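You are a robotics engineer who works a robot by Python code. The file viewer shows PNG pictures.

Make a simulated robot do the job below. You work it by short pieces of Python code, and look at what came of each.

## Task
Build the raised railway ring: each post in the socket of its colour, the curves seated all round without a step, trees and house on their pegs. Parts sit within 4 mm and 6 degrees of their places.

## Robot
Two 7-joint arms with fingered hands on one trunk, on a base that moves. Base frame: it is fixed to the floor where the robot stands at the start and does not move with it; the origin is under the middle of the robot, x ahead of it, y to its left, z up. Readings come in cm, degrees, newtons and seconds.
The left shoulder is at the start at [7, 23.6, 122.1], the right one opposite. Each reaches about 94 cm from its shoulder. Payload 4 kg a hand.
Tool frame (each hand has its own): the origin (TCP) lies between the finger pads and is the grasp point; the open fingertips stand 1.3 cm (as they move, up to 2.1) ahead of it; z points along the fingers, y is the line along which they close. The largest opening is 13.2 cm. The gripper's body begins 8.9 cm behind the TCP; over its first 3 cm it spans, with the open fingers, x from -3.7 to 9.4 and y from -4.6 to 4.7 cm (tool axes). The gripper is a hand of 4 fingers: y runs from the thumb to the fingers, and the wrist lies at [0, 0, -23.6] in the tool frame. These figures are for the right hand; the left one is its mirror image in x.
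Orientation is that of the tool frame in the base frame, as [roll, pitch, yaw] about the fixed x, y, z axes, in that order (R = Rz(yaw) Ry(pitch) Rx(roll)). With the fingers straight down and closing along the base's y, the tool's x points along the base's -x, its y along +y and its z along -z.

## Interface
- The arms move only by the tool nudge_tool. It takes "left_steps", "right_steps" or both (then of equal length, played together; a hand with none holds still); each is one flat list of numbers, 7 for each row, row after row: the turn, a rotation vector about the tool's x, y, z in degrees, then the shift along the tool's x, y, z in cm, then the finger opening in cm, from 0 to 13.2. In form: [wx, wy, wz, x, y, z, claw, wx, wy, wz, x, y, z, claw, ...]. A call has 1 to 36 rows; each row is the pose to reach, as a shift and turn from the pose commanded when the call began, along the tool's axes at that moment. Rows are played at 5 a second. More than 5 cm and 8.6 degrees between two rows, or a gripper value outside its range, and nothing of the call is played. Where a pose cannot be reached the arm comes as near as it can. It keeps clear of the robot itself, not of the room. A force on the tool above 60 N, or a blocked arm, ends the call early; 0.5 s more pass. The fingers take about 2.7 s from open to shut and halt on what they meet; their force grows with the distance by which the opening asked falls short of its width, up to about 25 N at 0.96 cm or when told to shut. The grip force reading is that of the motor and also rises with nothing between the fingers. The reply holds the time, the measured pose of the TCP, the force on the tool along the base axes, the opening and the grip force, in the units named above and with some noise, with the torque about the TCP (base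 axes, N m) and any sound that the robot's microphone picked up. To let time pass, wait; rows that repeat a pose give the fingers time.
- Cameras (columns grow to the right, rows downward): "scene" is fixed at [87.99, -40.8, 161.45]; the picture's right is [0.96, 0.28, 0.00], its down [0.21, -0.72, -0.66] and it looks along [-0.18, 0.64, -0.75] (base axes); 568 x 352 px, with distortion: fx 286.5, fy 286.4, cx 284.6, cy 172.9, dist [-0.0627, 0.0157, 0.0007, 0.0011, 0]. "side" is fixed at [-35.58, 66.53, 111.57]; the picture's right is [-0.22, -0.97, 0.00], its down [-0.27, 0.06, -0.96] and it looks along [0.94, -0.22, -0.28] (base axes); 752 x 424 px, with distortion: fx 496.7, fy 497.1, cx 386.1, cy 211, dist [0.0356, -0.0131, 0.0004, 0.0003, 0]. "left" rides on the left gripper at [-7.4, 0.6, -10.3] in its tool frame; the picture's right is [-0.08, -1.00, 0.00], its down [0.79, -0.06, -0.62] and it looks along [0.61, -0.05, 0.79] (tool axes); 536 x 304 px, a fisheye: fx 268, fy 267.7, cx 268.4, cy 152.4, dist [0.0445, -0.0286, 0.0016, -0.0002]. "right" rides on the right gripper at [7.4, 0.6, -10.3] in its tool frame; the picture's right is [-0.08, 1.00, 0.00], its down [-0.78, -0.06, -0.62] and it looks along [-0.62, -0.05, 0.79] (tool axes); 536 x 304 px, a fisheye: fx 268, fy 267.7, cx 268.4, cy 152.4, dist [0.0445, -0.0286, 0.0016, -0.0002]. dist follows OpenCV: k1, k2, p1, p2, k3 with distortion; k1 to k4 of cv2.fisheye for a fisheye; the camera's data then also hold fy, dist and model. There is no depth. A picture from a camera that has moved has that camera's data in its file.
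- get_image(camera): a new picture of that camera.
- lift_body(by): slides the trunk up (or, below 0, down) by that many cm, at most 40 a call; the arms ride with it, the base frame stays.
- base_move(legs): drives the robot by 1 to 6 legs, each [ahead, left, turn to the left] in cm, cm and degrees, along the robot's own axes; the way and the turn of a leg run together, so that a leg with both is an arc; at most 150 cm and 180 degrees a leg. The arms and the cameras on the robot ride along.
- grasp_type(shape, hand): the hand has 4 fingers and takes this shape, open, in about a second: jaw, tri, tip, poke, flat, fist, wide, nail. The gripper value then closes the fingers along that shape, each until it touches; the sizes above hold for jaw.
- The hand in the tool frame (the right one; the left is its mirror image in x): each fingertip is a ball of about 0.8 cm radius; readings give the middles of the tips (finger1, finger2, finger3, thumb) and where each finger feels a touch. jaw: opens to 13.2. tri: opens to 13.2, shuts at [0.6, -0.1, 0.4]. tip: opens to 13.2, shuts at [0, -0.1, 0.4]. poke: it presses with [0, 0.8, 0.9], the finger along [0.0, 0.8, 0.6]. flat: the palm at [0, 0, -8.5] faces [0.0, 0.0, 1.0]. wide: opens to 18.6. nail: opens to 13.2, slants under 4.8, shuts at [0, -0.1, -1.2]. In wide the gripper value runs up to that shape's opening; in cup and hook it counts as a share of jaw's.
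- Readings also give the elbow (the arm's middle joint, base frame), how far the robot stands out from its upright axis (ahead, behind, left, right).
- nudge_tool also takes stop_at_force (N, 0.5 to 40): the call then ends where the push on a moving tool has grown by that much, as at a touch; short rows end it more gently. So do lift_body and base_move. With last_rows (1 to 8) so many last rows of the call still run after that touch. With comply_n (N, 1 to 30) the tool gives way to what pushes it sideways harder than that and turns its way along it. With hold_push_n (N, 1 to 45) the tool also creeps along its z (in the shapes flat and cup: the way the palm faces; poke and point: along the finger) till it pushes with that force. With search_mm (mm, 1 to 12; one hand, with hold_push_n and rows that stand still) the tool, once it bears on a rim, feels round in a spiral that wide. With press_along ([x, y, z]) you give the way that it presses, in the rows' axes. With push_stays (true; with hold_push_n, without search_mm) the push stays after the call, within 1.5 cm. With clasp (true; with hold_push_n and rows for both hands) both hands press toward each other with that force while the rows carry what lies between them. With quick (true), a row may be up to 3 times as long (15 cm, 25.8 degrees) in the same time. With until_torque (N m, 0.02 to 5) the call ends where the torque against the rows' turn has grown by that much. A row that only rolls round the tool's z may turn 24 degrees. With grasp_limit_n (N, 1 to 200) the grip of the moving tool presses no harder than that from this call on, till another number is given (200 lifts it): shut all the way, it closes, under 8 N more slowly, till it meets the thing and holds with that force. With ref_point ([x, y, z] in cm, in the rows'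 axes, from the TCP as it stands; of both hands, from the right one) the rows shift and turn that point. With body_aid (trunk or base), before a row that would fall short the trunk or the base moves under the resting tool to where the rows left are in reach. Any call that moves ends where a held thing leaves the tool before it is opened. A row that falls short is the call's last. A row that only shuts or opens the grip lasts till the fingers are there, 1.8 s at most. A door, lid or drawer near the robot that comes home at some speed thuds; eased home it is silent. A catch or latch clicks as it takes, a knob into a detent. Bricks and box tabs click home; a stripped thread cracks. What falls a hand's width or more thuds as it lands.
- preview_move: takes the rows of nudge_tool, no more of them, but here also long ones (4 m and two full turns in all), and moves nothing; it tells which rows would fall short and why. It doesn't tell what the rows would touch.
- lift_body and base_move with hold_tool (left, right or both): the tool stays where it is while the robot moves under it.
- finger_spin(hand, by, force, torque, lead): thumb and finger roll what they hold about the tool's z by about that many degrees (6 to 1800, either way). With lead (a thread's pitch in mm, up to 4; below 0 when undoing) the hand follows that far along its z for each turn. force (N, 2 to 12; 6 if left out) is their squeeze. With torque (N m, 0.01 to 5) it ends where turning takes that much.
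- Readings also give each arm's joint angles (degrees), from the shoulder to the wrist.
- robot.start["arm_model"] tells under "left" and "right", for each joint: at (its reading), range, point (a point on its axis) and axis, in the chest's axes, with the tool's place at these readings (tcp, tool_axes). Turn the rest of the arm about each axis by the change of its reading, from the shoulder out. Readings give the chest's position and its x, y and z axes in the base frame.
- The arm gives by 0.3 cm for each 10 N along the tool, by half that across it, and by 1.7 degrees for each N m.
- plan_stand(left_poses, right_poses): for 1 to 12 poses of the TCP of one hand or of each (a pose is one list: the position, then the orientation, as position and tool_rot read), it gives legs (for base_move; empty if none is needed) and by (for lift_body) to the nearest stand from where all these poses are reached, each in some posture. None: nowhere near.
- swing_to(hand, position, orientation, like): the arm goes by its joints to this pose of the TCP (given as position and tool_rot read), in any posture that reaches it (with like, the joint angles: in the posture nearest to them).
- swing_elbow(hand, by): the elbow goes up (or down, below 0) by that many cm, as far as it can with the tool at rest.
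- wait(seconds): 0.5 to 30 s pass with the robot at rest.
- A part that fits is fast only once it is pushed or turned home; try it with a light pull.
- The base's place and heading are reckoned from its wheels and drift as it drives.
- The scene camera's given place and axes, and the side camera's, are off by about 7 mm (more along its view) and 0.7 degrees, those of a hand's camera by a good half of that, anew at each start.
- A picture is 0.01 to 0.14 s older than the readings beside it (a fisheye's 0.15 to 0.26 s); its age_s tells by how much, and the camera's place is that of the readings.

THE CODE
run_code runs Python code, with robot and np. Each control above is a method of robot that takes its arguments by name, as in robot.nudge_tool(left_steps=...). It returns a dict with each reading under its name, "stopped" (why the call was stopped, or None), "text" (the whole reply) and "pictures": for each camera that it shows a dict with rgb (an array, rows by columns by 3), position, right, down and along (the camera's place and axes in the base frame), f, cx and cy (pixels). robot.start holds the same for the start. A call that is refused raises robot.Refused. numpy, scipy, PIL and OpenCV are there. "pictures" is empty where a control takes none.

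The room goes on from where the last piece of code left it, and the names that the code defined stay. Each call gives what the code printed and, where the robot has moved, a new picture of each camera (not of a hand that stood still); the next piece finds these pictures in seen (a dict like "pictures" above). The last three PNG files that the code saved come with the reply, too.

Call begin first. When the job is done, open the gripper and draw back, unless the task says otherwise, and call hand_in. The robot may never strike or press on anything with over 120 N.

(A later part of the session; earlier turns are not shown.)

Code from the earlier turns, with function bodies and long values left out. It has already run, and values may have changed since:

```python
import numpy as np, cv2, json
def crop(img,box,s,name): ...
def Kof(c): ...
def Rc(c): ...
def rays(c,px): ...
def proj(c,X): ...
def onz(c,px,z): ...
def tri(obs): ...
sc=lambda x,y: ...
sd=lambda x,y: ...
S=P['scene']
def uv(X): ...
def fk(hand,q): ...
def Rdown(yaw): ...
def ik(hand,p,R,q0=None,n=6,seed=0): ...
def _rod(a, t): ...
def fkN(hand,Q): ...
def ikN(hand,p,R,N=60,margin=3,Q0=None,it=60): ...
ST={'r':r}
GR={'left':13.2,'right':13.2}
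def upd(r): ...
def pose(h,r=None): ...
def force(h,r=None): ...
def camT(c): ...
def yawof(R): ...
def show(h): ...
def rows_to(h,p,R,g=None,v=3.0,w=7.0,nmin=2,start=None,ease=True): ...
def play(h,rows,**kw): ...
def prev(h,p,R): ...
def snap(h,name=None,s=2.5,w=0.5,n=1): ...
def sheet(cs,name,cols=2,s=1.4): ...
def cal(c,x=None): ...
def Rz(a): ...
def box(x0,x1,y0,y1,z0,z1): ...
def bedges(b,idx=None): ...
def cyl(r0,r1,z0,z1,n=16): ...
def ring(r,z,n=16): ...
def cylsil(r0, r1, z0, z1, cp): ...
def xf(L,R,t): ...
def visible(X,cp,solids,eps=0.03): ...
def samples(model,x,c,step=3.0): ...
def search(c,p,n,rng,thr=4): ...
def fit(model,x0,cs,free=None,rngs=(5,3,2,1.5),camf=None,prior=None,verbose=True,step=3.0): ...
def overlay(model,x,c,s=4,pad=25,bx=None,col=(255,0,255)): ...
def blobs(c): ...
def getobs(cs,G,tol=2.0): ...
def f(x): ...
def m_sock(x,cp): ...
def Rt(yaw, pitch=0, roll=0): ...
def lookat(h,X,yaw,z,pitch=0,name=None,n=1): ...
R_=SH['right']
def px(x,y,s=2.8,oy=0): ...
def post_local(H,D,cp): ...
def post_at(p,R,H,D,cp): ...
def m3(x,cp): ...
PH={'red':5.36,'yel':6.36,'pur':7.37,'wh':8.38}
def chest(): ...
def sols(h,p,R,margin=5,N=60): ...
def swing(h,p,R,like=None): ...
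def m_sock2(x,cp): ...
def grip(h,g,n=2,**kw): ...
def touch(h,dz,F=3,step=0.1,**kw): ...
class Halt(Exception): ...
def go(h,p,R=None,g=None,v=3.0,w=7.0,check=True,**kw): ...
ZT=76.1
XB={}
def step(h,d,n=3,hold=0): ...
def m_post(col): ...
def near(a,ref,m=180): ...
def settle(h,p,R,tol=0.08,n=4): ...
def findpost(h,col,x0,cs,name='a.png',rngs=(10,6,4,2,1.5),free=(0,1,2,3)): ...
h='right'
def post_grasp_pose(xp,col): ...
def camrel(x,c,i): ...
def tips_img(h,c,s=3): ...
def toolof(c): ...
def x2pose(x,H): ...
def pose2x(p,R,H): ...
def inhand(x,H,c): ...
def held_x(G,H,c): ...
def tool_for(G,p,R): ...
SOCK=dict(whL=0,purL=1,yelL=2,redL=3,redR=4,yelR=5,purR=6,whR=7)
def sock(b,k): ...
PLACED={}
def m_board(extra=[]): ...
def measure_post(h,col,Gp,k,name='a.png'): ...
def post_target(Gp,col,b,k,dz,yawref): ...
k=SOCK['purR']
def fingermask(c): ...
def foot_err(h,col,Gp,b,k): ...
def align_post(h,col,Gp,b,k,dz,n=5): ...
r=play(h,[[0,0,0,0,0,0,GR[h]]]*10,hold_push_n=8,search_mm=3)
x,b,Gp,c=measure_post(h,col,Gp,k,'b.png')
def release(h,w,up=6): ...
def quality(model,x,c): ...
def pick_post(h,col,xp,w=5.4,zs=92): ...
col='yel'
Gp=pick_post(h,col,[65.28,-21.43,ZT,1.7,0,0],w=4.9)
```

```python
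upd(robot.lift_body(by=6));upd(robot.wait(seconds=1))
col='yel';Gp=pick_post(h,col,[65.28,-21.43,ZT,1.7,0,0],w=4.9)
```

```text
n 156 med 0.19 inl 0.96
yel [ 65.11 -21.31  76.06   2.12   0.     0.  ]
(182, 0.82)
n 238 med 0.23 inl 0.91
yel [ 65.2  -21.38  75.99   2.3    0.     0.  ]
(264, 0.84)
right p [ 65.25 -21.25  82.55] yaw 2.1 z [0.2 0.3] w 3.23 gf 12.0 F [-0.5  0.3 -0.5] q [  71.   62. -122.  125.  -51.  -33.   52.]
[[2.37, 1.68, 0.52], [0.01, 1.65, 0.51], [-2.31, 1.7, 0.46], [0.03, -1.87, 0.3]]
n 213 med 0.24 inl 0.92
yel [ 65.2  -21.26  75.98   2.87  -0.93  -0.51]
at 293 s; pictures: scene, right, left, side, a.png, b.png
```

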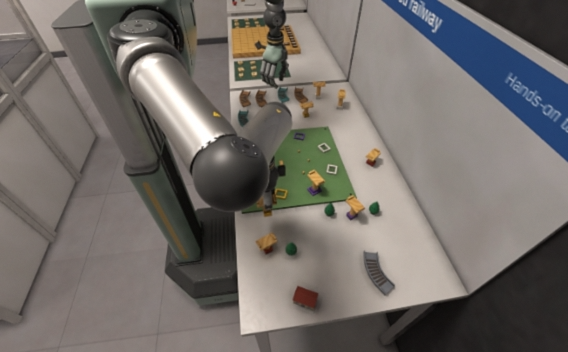

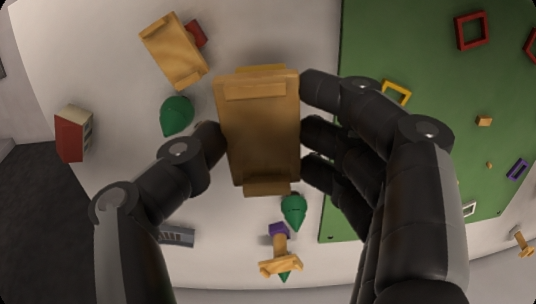

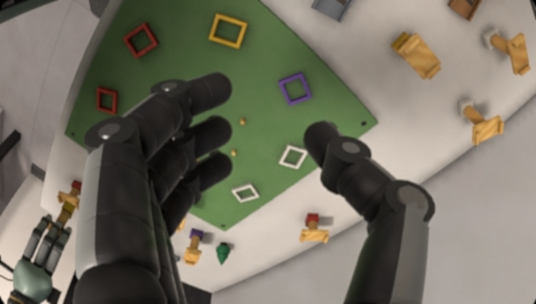

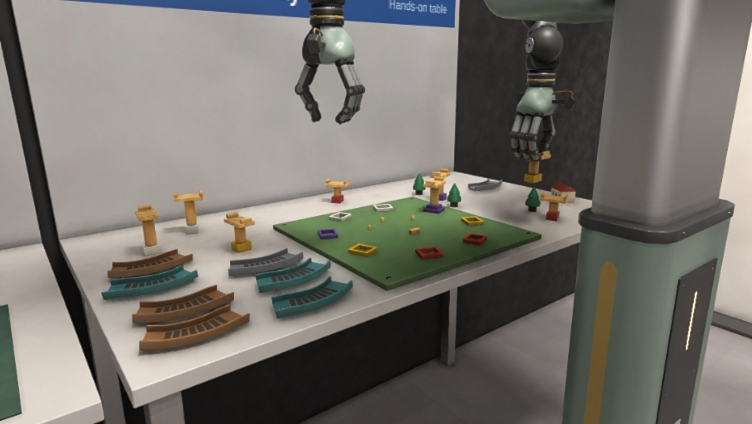

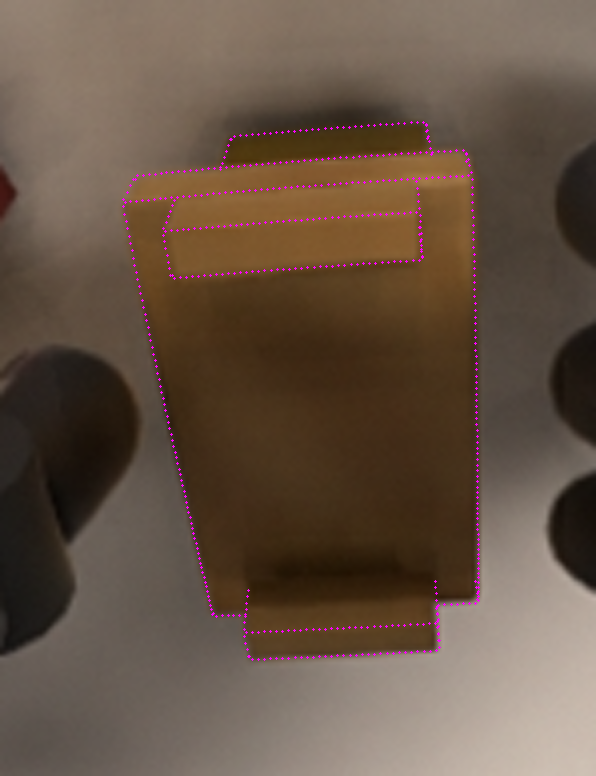

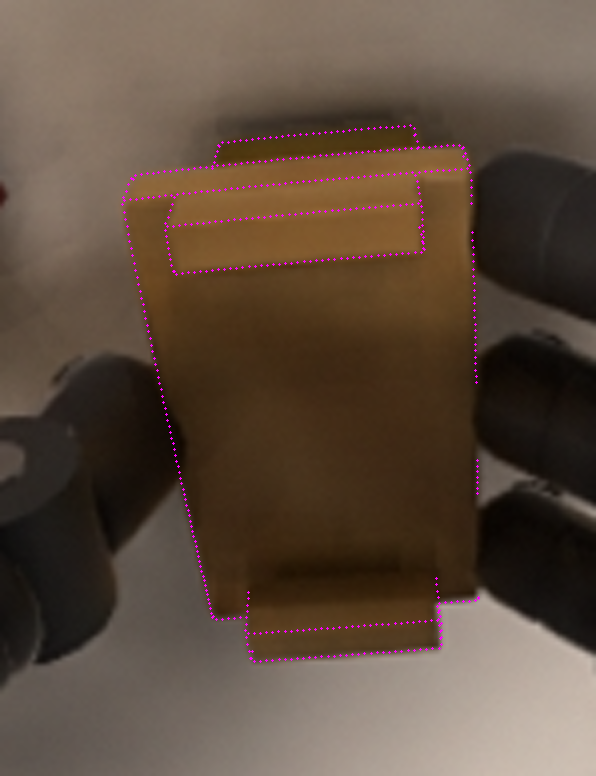

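```python
def place_post(h,col,Gp,k,yawref,zs=93,via=None):
    if via is not None: go(h,*via)
    p,R=post_target(Gp,col,XB[h],k,1.6,yawref)
    go(h,[p[0],p[1],max(zs,pose(h)[0][2]-1)],R);go(h,p+[0,0,1.5],R,v=2.5);go(h,p,R,v=1)
    x,b,Gp,c=measure_post(h,col,Gp,k,None)
    align_post(h,col,Gp,b,k,1.2,n=3)
    x,b2,Gp,c=measure_post(h,col,Gp,k,'a.png');b=(b+2*b2)/3
    if np.abs(b-XB[h][:4])[:2].max()>0.6: raise Halt('board fit off')
    align_post(h,col,Gp,b,k,1.15,n=3)
    r=touch(h,1.5,F=4,step=0.1);e=foot_err(h,col,Gp,b,k);print('touch',e)
    if e[2]>0.35:
        r=play(h,[[0,0,0,0,0,0,GR[h]]]*10,hold_push_n=8,search_mm=3);e=foot_err(h,col,Gp,b,k);print('search',e)
    x,b,Gp,c=measure_post(h,col,Gp,k,'b.png');e=foot_err(h,col,Gp,b,k);show(h)
    return Gp,b,e
k=SOCK['yelR'];Gp,b,e=place_post(h,col,Gp,k,68)
```

```text
n 222 med 0.24 inl 0.92
n 360 med 0.28 inl 0.82
board- [-0.01 -0.03 -0.08  0.  ] | foot err rad,tan,z [-0.05  0.16  1.85] yaw err 0.5 tilt [-0.05  0.56]
aligned [0.09 0.09 1.08]
n 222 med 0.26 inl 0.91
n 334 med 0.32 inl 0.80
board- [-0.03 -0.04 -0.07  0.03] | foot err rad,tan,z [-0.05  0.1   1.15] yaw err -0.1 tilt [0.03 0.1 ]
aligned [ 0.03 -0.12  1.07]
STOPPED: stopped in row 13 (right hand): the force on the tool changed by as much as was asked; the commanded pose now lies on the row's line, as far along as the tool got
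touch [ 0.1  -0.11  0.1 ]
n 217 med 0.29 inl 0.84
n 301 med 0.29 inl 0.82
board- [-0.01 -0.   -0.06 -0.13] | foot err rad,tan,z [-0.01 -0.    0.09] yaw err 0.2 tilt [ 0.03 -0.44]
right p [71.31 -7.68 83.77] yaw 67.5 z [-1.1  0.7] w 3.21 gf 11.6 F [ 0.4 -1.3  2.4] q [  76.   34. -118.  115.  -60.  -25.   11.]
at 307 s; pictures: scene, right, side, a.png, b.png
```

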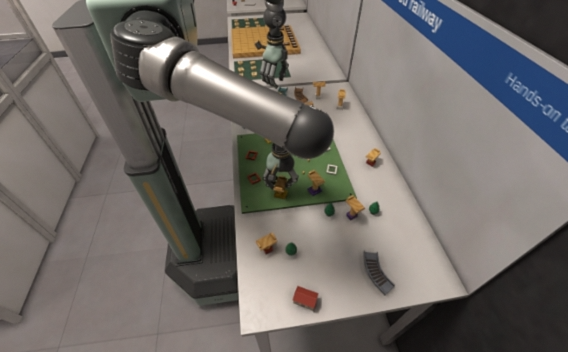

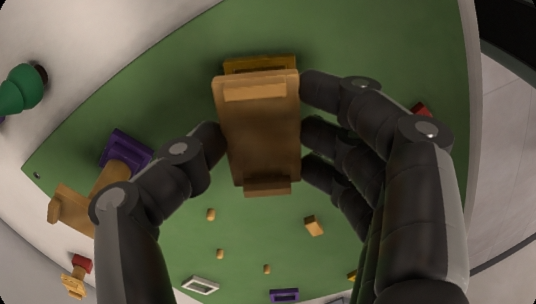

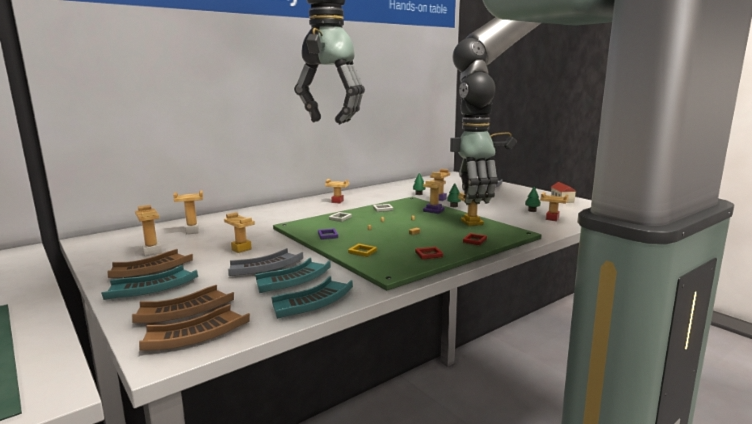

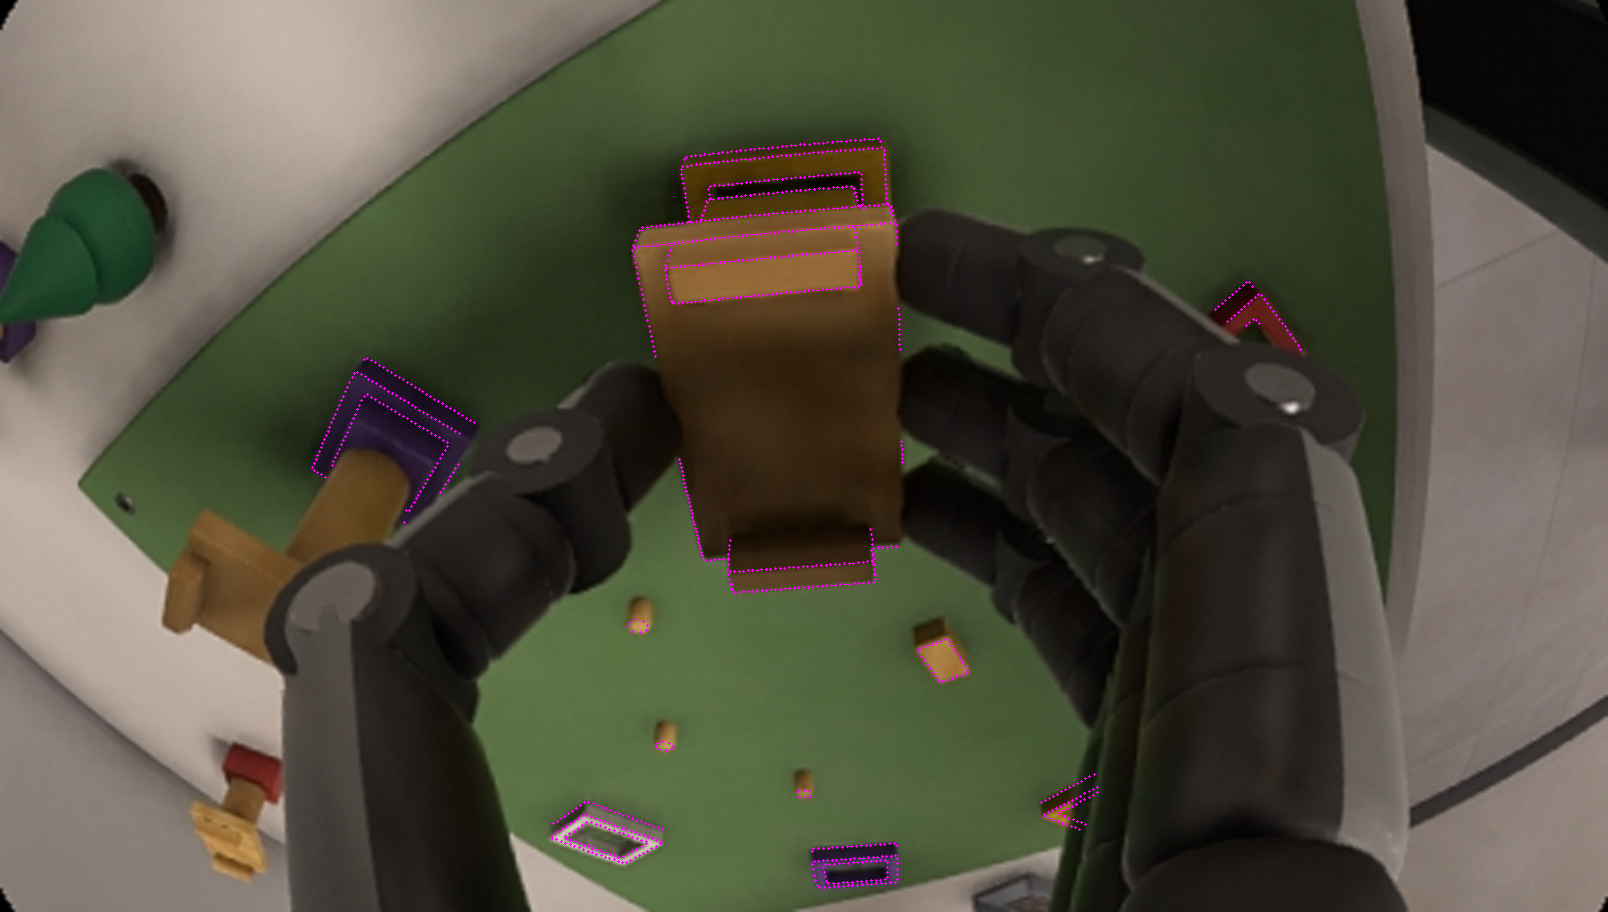

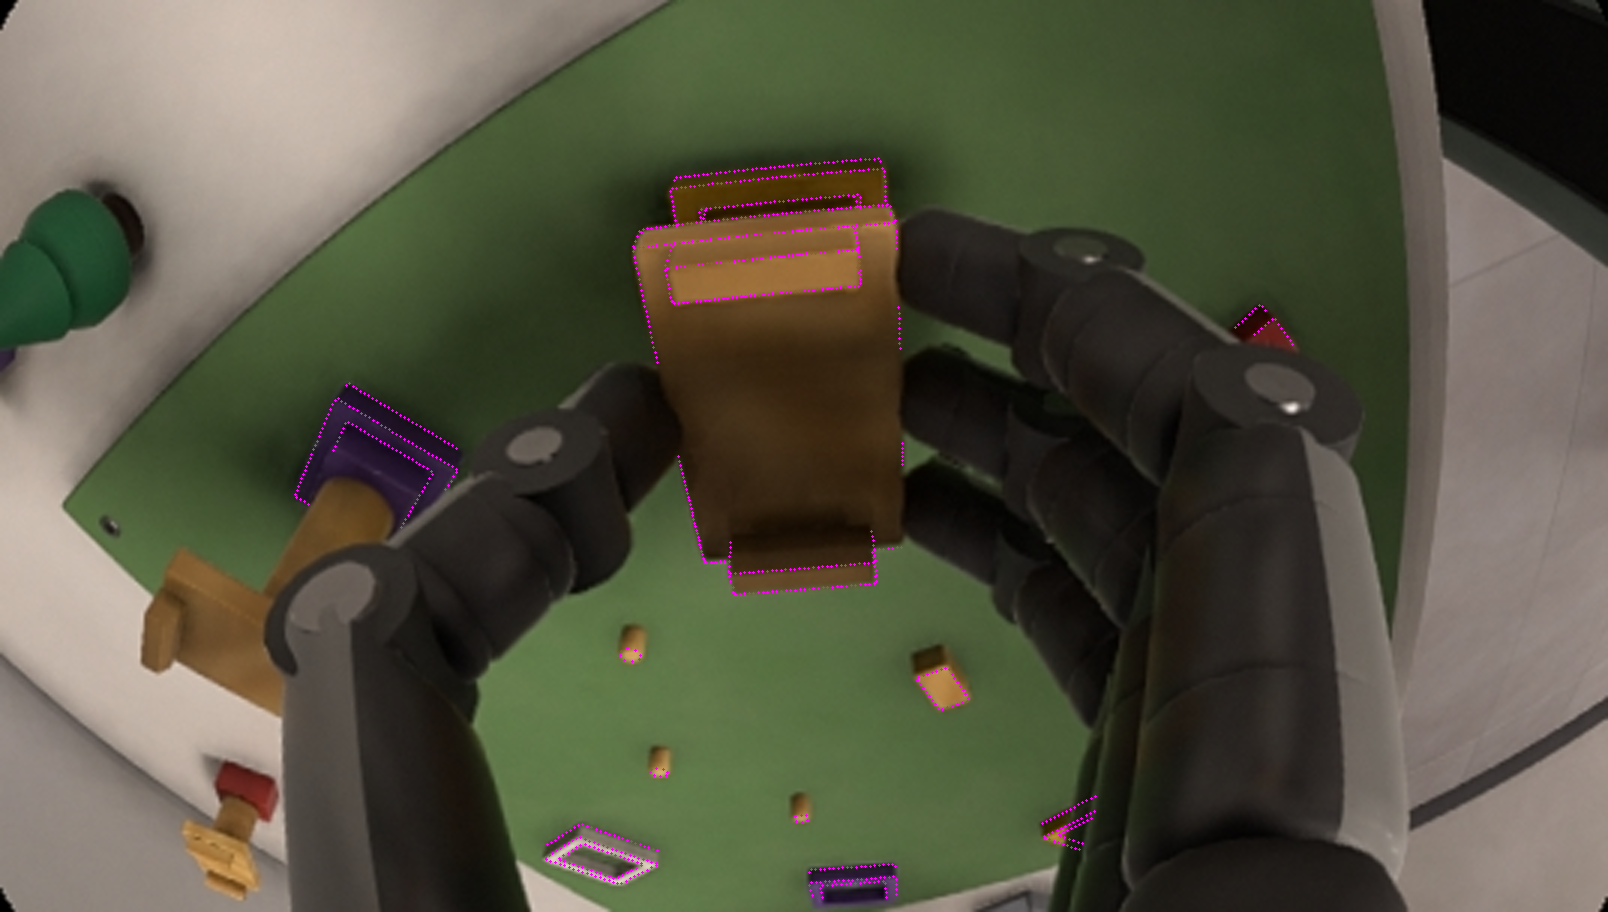

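```python
release(h,5.6,8);PLACED[k]=col
col='red';Gp=pick_post(h,col,[64.29,-28.62,ZT,23.6,0,0])
k=SOCK['redR'];Gp,b,e=place_post(h,col,Gp,k,23)
```

```text
n 162 med 0.22 inl 0.92
red [ 64.06 -28.61  76.15  23.6    0.     0.  ]
(181, 0.82)
n 239 med 0.26 inl 0.93
red [ 64.1  -28.74  76.18  23.69   0.     0.  ]
(257, 0.88)
right p [ 64.2  -28.62  81.61] yaw 23.4 z [ 0.4 -0.1] w 3.33 gf 12.3 F [0.7 0.8 0.4] q [  66.   74. -120.  120.  -43.  -30.   13.]
[[2.3, 1.79, 0.52], [-0.02, 1.77, 0.51], [-2.35, 1.83, 0.48], [0.03, -1.85, 0.32]]
n 219 med 0.24 inl 0.90
red [ 64.03 -28.49  76.2   23.69  -2.26   0.11]
n 207 med 0.29 inl 0.93
n 331 med 0.30 inl 0.89
board- [-0.    0.04 -0.08 -0.15] | foot err rad,tan,z [ 0.21 -0.17  1.84] yaw err 0.5 tilt [1.29 0.43]
aligned [-0.14 -0.09  1.15]
n 212 med 0.29 inl 0.94
n 324 med 0.30 inl 0.85
board- [ 0.02  0.01 -0.18 -0.11] | foot err rad,tan,z [-0.08 -0.16  1.19] yaw err -0.2 tilt [ 0.04 -0.12]
aligned [ 0.03 -0.05  1.22]
STOPPED: stopped in row 5 (right hand): the force on the tool changed by as much as was asked; the commanded pose now lies on the row's line, as far along as the tool got
touch [-0.03 -0.03  1.03]
STOPPED: stopped in row 10 (right hand): it sank and bears again, or is held from two sides; the commanded pose is now the measured one
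search [ 0.17 -0.08  0.2 ]
n 203 med 0.40 inl 0.75
n 266 med 0.32 inl 0.82
board- [-0.03 -0.07 -0.08 -0.02] | foot err rad,tan,z [-0.15 -0.02 -0.01] yaw err -0.0 tilt [-0.69 -1.04]
right p [61.94  1.3  82.8 ] yaw 22.9 z [0.1 0.8] w 3.24 gf 12.3 F [ 0.5 -0.   1.5] q [  73.   13. -125.  118.  -61.  -34.   80.]
at 344 s; pictures: scene, right, side, a.png, b.png
```

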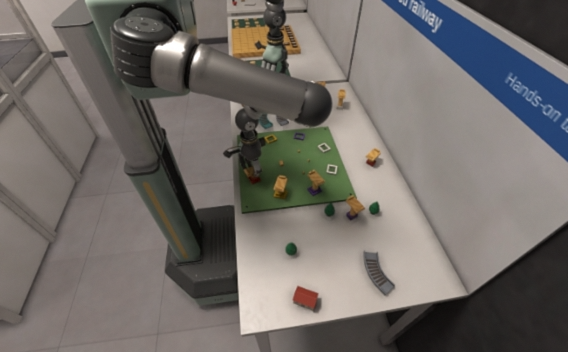

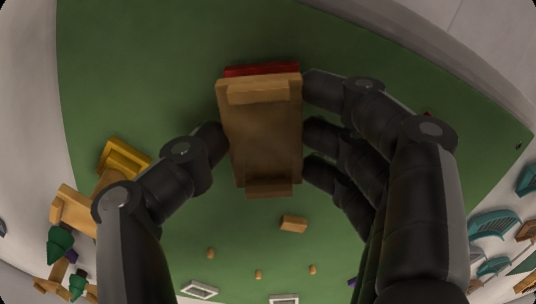

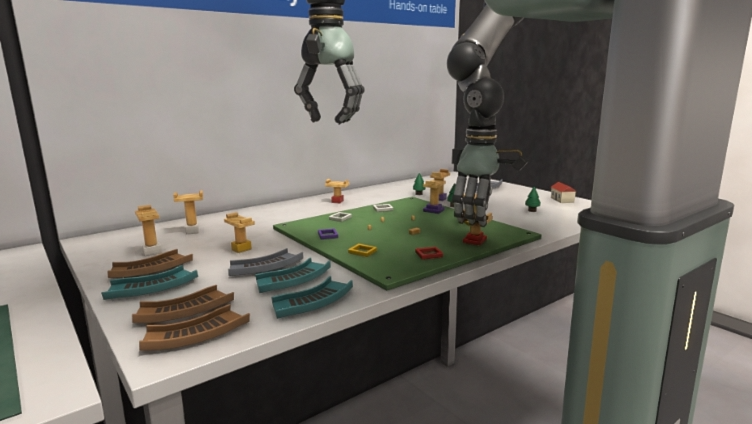

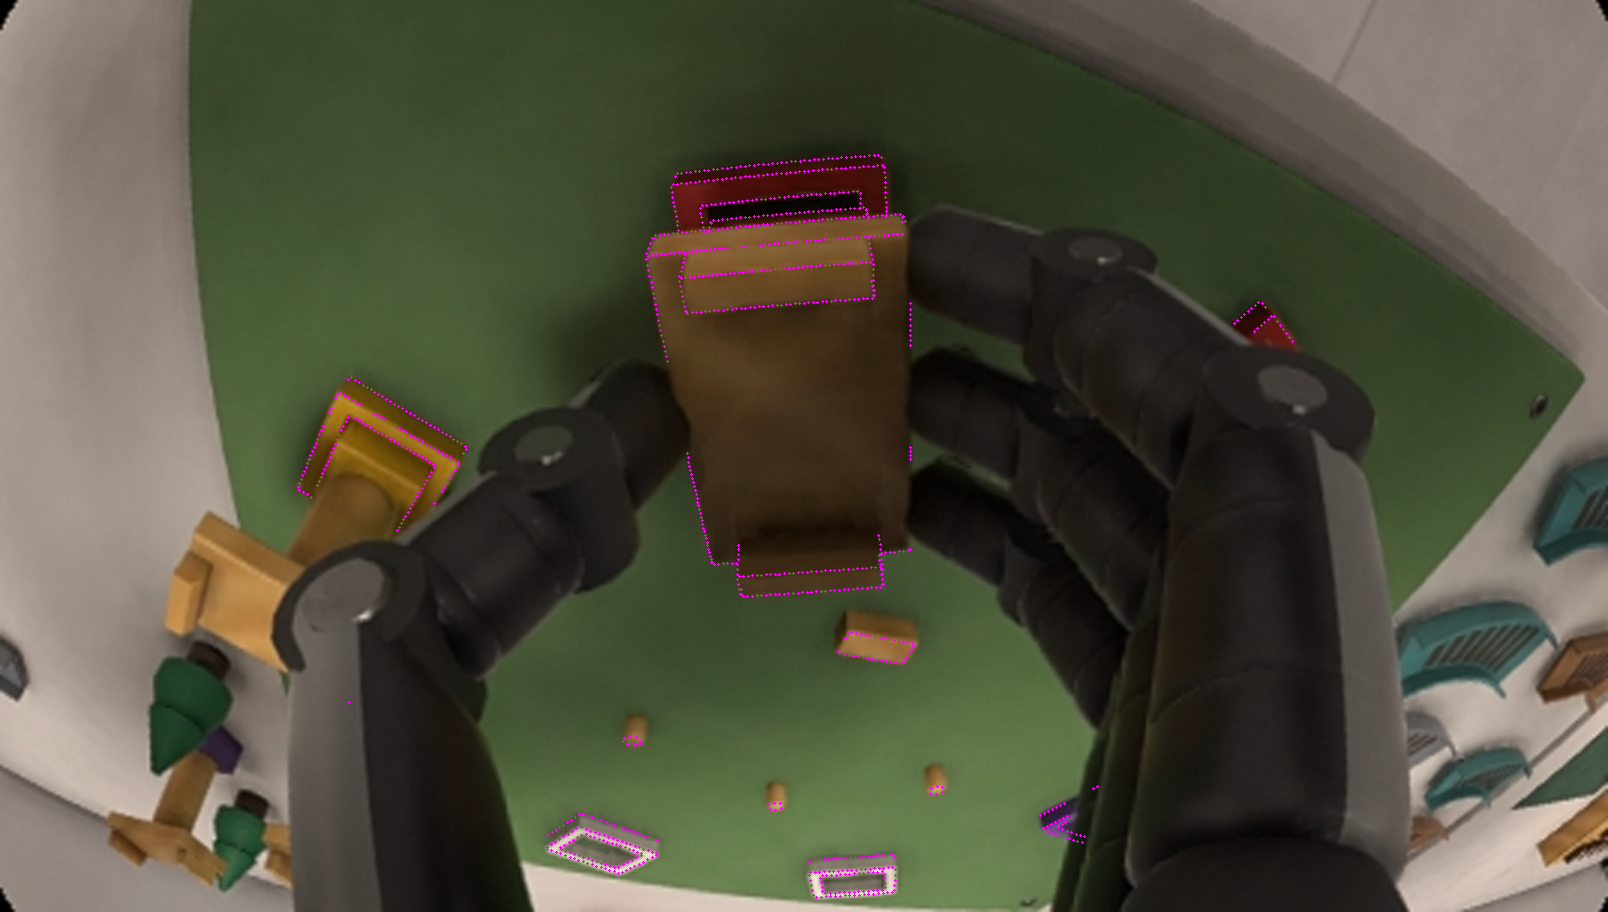

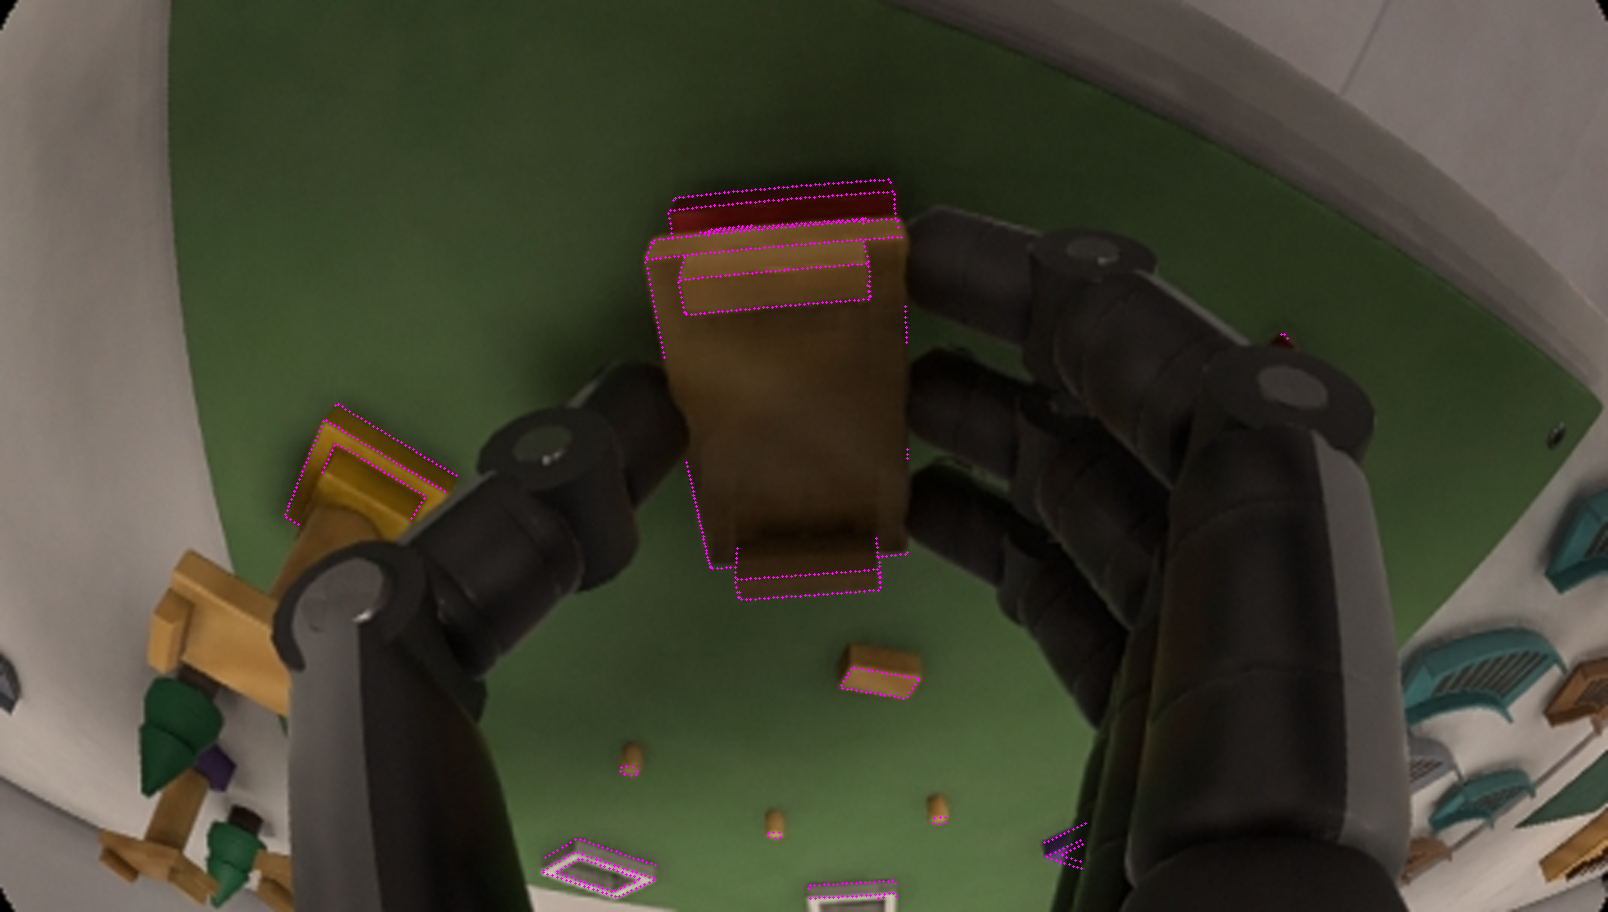

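```python
release(h,5.6,9);PLACED[k]=col
go(h,[80,-18,95],40,g=13.2)
c1=lookat('right',[95,-20,80],20,93);c2=lookat('right',[95,-20,80],100,93)
go('left',[80,36,97],170,g=13.2)
c3=lookat('left',[92,41,81],180,94);c4=lookat('left',[98,44,81],215,95)
sheet([c for c in (c1,c2) if c],'a.png',1,2.8);sheet([c for c in (c3,c4) if c],'b.png',1,2.8)
print('column',uv(onz(S,[(200,258),(197,245)],20)),uv(onz(S,[(200,258)],25)))
```

```text
42 right p [ 84.22 -22.68  93.08] yaw 19.8 z [ 0.1 -0.3] w 13.18 gf 0.1 F [0.2 0.4 0.9] q [  96.   51. -122.  106.  -62.   -4.   34.]
43 right p [ 96.25 -30.82  93.01] yaw 100.4 z [-0.2  0.3] w 13.18 gf 0.1 F [ 0.1  0.  -0.1] q [  94.   42. -125.   72.  -60.   12.  -67.]
20 left p [80.98 40.2  94.11] yaw 179.8 z [-0.2  0.1] w 13.14 gf 0.0 F [-0.3 -1.1 -0.6] q [  98.   57. -124.  111.  -63.   -5.   50.]
21 left p [88.83 36.5  95.  ] yaw -144.9 z [ 0.2 -0.1] w 13.14 gf 0.1 F [0.1 0.  0.6] q [  96.   45. -119.   96.  -65.    2.   85.]
column [[28.67 -2.29]
 [26.78  5.61]] [[29.88 -4.83]]
at 365 s; pictures: scene, right, left, side, a.png, b.png
```

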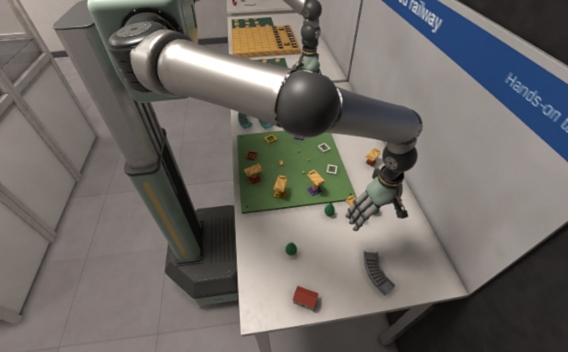

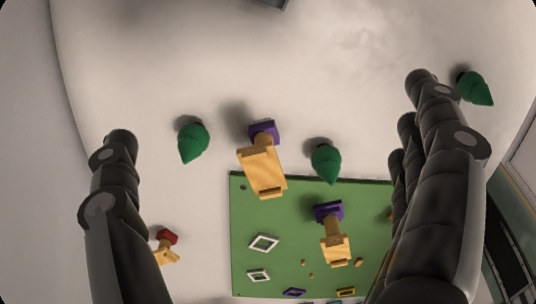

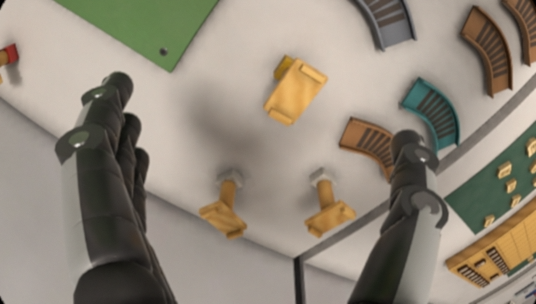

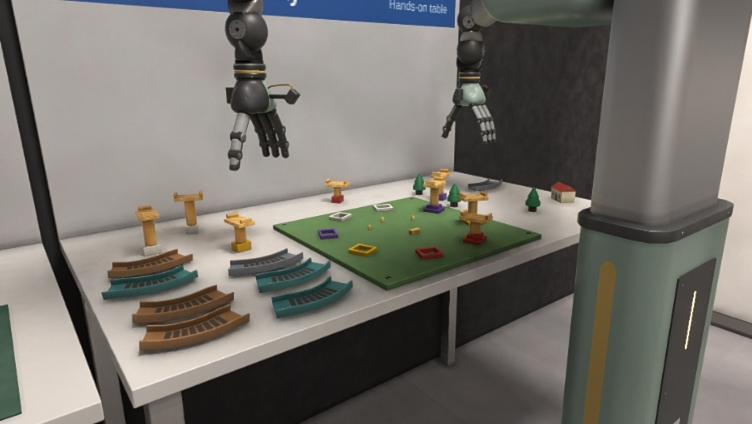

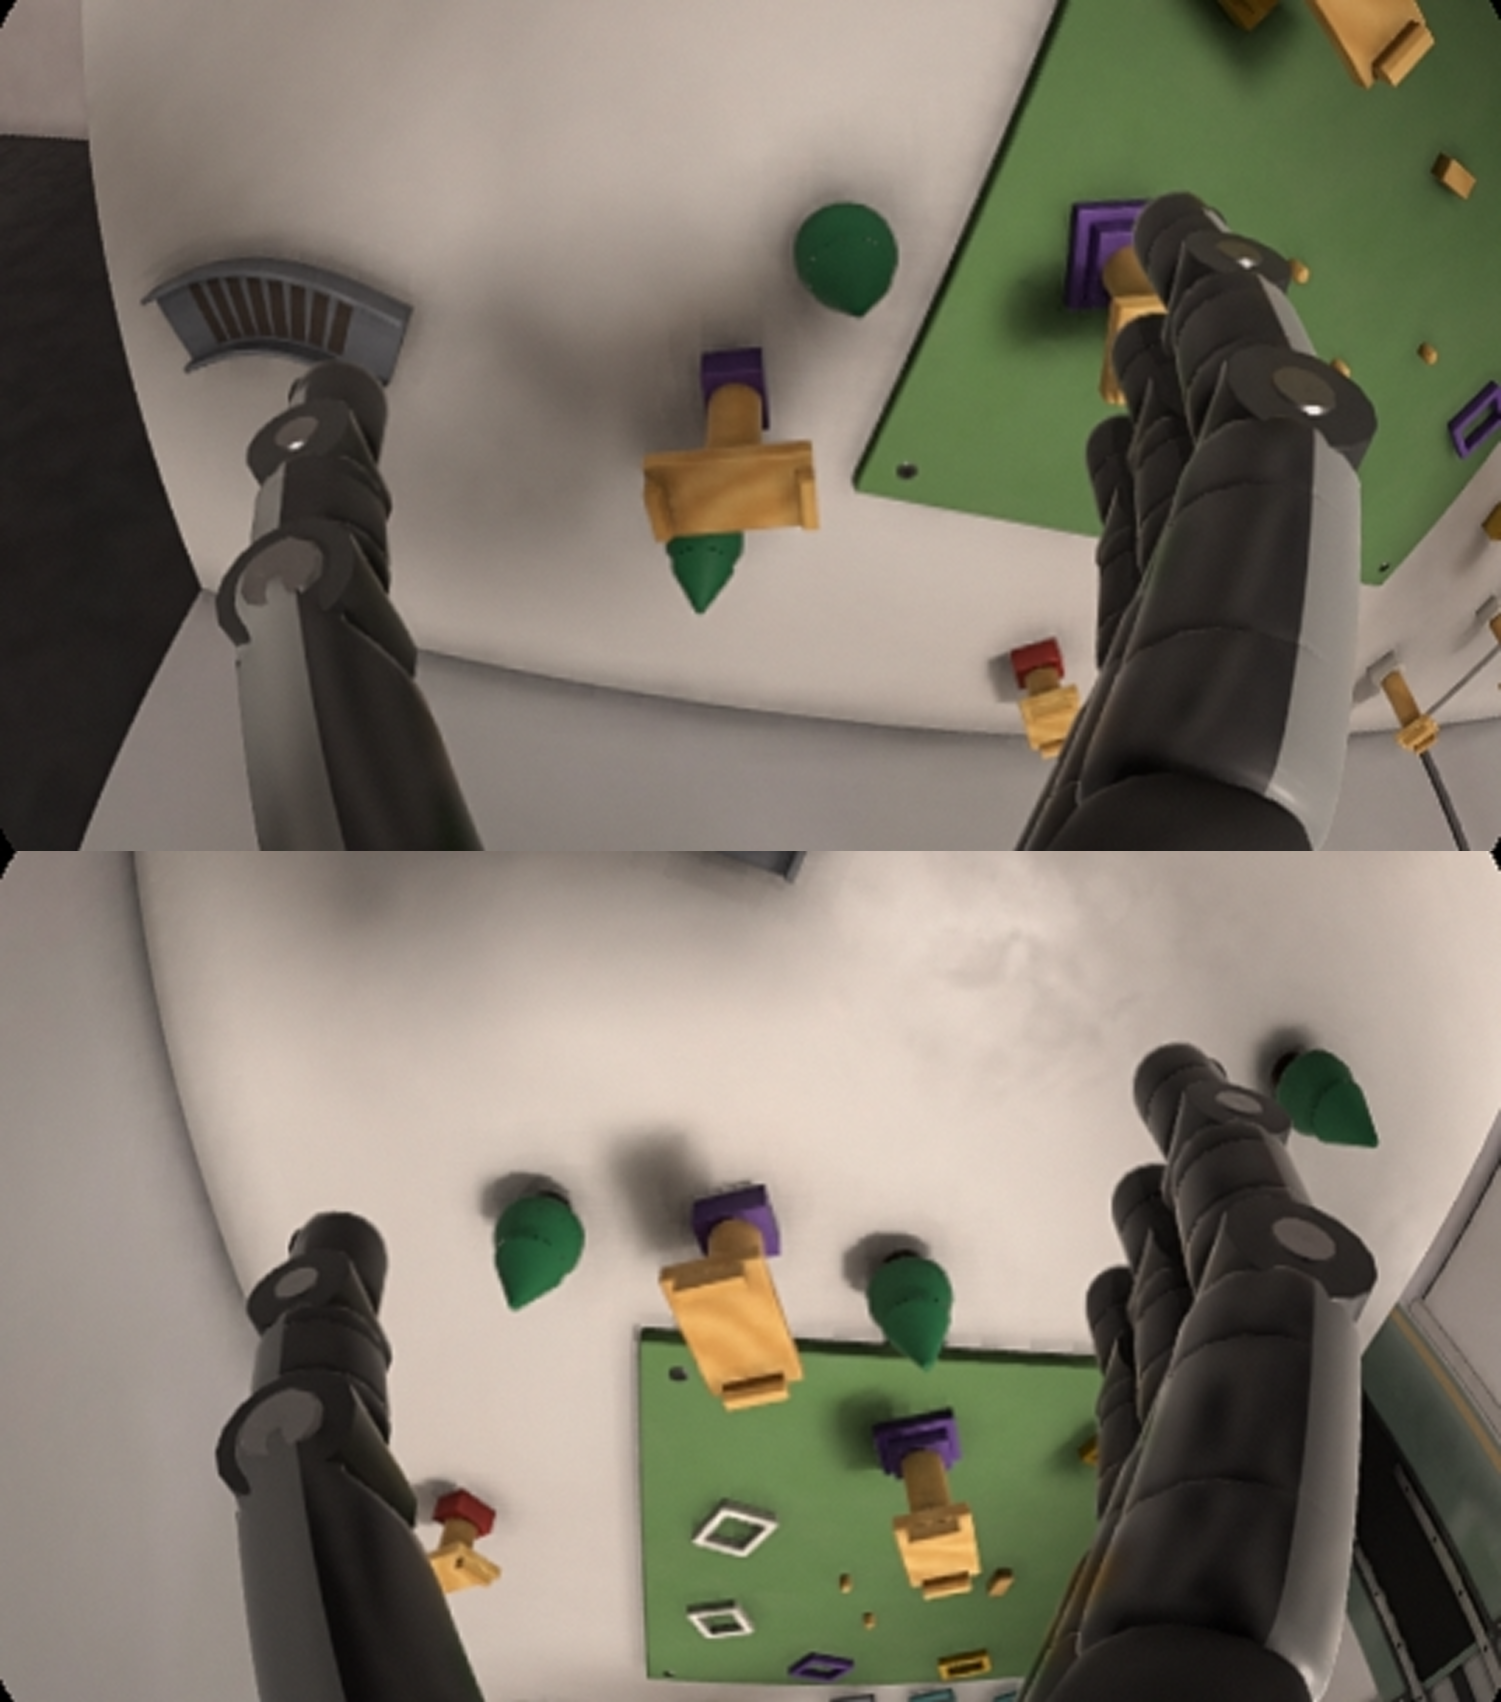

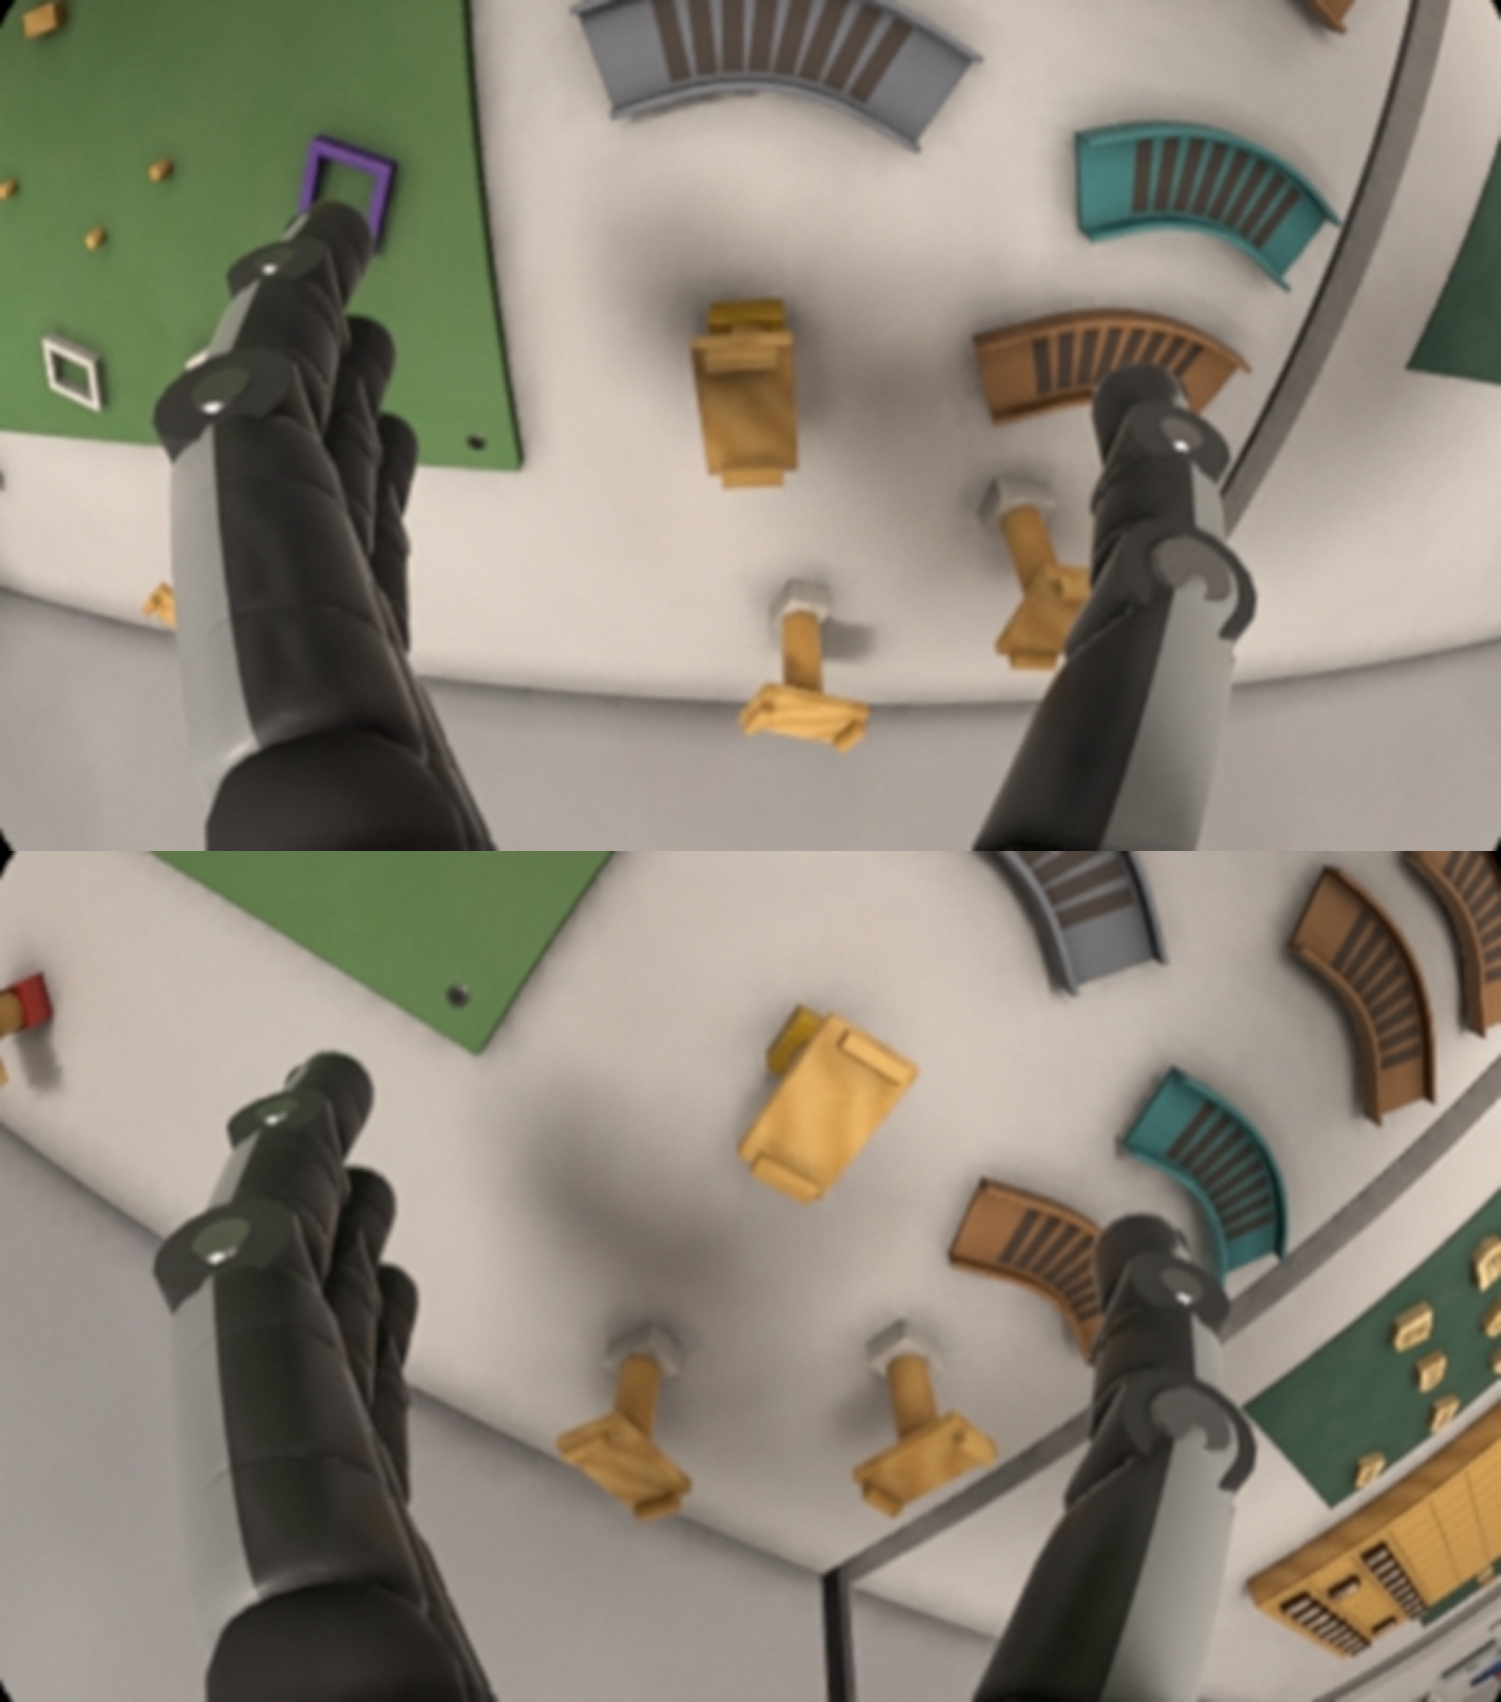

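```python
def init_post(c,pa,pb,col):
    X=onz(cal(c),[pa,pb],ZT+PH[col]+0.8);d=X[1]-X[0];print('len',np.linalg.norm(d));return np.r_[X.mean(0)[:2],ZT,np.degrees(np.arctan2(d[1],d[0])),0,0]
XP={}
XP['pur2']=findpost('right','pur',init_post(c2,px(706,1281,oy=851),px(756,1400,oy=851),'pur'),[c1,c2],None)
XP['yel2']=findpost('left','yel',init_post(c4,px(870,1058,oy=851),px(782,1182,oy=851),'yel'),[c3,c4],None)
XP['wh1']=findpost('left','wh',init_post(c4,px(976,1450,oy=851),px(878,1501,oy=851),'wh'),[c3,c4],None)
XP['wh2']=findpost('left','wh',init_post(c4,px(580,1446,oy=851),px(660,1510,oy=851),'wh'),[c3,c4],None)
c5=R_[0];XP['red1']=findpost('right','red',init_post(c5,px(692,645,2.5),px(736,671,2.5),'red'),[c5,R_[8],R_[7],c2],None,rngs=(6,4,2,1.5))
sheet([overlay(m_post('pur'),XP['pur2'],c2),overlay(m_post('yel'),XP['yel2'],c4),overlay(m_post('wh'),XP['wh1'],c4),overlay(m_post('wh'),XP['wh2'],c4),overlay(m_post('red'),XP['red1'],R_[8]),overlay(m_post('red'),XP['red1'],c5)],'a.png',3,1)
def reach(h,base,cz,p,yaws,margin=4):
    cp=np.array([base[0]+0.5,base[1],cz]);out=[]
    for y in yaws:
        Q=ikN(h,np.array(p,float)-cp,Rdown(y),margin=margin,Q0=[[a,b,-120,c,-60,0,d] for a in (70,110) for b in (5,50) for c in (70,120) for d in (-100,0,100)])
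        Q=Q[(Q[:,2]<0)&(Q[:,0]>20)&(Q[:,4]<0)] if len(Q) else Q
        out.append(None if len(Q)==0 else Q[np.argmin(np.abs(Q[:,2]+115))].round().astype(int).tolist())
    return out
for base in [(46,10),(46,12),(47,14)]:
  for cz in (128,134):
    print(base,cz)
    for nm,hh,p,y in [('purL','right',[84,24,86],68),('purL up','right',[84,24,94],68),('red1','right',[111,4.5,82],40),('red1up','right',[111,4.5,92],40),('whR','left',[93.4,1.8,86],158),('whRup','left',[93.4,1.8,96],158),('wh2','left',[108,42,84.6],140)]:
        print('  ',nm,reach(hh,base,cz,p,[y]))
```

```text
len 5.85624456809732
n 302 med 0.29 inl 0.88
pur [ 95.44 -19.94  76.08 112.65   0.     0.  ]
len 5.305699664028958
n 285 med 0.27 inl 0.79
yel [90.21 40.57 76.05  8.06  0.    0.  ]
len 5.398596269369685
n 202 med 0.30 inl 0.78
wh [99.62 55.46 76.06 -4.47  0.    0.  ]
len 5.667199852583537
n 211 med 0.34 inl 0.80
wh [108.67  44.79  76.01  70.4    0.     0.  ]
len 6.208769866054753
n 314 med 0.34 inl 0.78
red [111.04   4.64  75.96  39.43   0.     0.  ]
(46, 10) 128
   purL [[95, -16, -116, 89, -63, 6, 37]]
   purL up [[113, -17, -117, 97, -55, 18, 46]]
   red1 [[82, -4, -115, 36, -69, 14, 4]]
   red1up [[95, 1, -115, 51, -73, 20, 12]]
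   whR [[93, -6, -115, 82, -65, 7, 67]]
   whRup [[108, -5, -115, 90, -64, 19, 73]]
   wh2 [[89, 35, -114, 66, -67, 9, -7]]
(46, 10) 134
   purL [[84, -16, -115, 82, -66, -3, 30]]
   purL up [[98, -16, -114, 91, -63, 8, 39]]
   red1 [[74, -14, -129, 17, -62, 27, 3]]
   red1up [[87, -1, -114, 44, -71, 15, 8]]
   whR [[84, -6, -115, 75, -65, 1, 61]]
   whRup [[100, -6, -116, 86, -63, 12, 70]]
   wh2 [[82, 32, -114, 59, -62, 8, -9]]
(46, 12) 128
   purL [[96, -13, -116, 93, -63, 4, 38]]
   purL up [[109, -12, -113, 99, -60, 14, 43]]
   red1 [[83, 0, -115, 41, -68, 14, 5]]
   red1up [[95, 4, -115, 54, -73, 19, 11]]
   whR [[93, -9, -115, 79, -65, 8, 67]]
   whRup [[108, -8, -115, 86, -64, 20, 73]]
   wh2 [[90, 33, -116, 68, -66, 10, -4]]
(46, 12) 134
   purL [[84, -13, -116, 86, -66, -4, 31]]
   purL up [[98, -13, -114, 95, -63, 6, 39]]
   red1 [[73, -11, -116, 14, -67, 17, -7]]
   red1up [[88, 2, -114, 47, -71, 14, 8]]
   whR [[84, -10, -115, 71, -65, 2, 61]]
   whRup [[100, -9, -116, 83, -63, 13, 70]]
   wh2 [[83, 30, -116, 61, -61, 8, -6]]
(47, 14) 128
   purL [[96, -10, -116, 98, -63, 2, 40]]
   purL up [[114, -11, -117, 105, -54, 15, 47]]
   red1 [[84, 5, -114, 50, -67, 11, 8]]
   red1up [[96, 9, -115, 61, -72, 17, 13]]
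   whR [[93, -12, -115, 77, -65, 9, 68]]
   whRup [[109, -11, -115, 85, -62, 21, 75]]
   wh2 [[90, 33, -115, 72, -66, 8, 0]]
(47, 14) 134
   purL [[84, -10, -116, 91, -65, -6, 33]]
   purL up [[98, -10, -114, 100, -64, 4, 41]]
   red1 [[77, 0, -115, 37, -64, 11, 2]]
   red1up [[90, 7, -117, 56, -68, 15, 12]]
   whR [[83, -13, -115, 69, -66, 2, 62]]
   whRup [[100, -12, -116, 81, -64, 14, 72]]
   wh2 [[83, 31, -115, 65, -62, 6, -3]]
at 365 s; pictures: a.png
```

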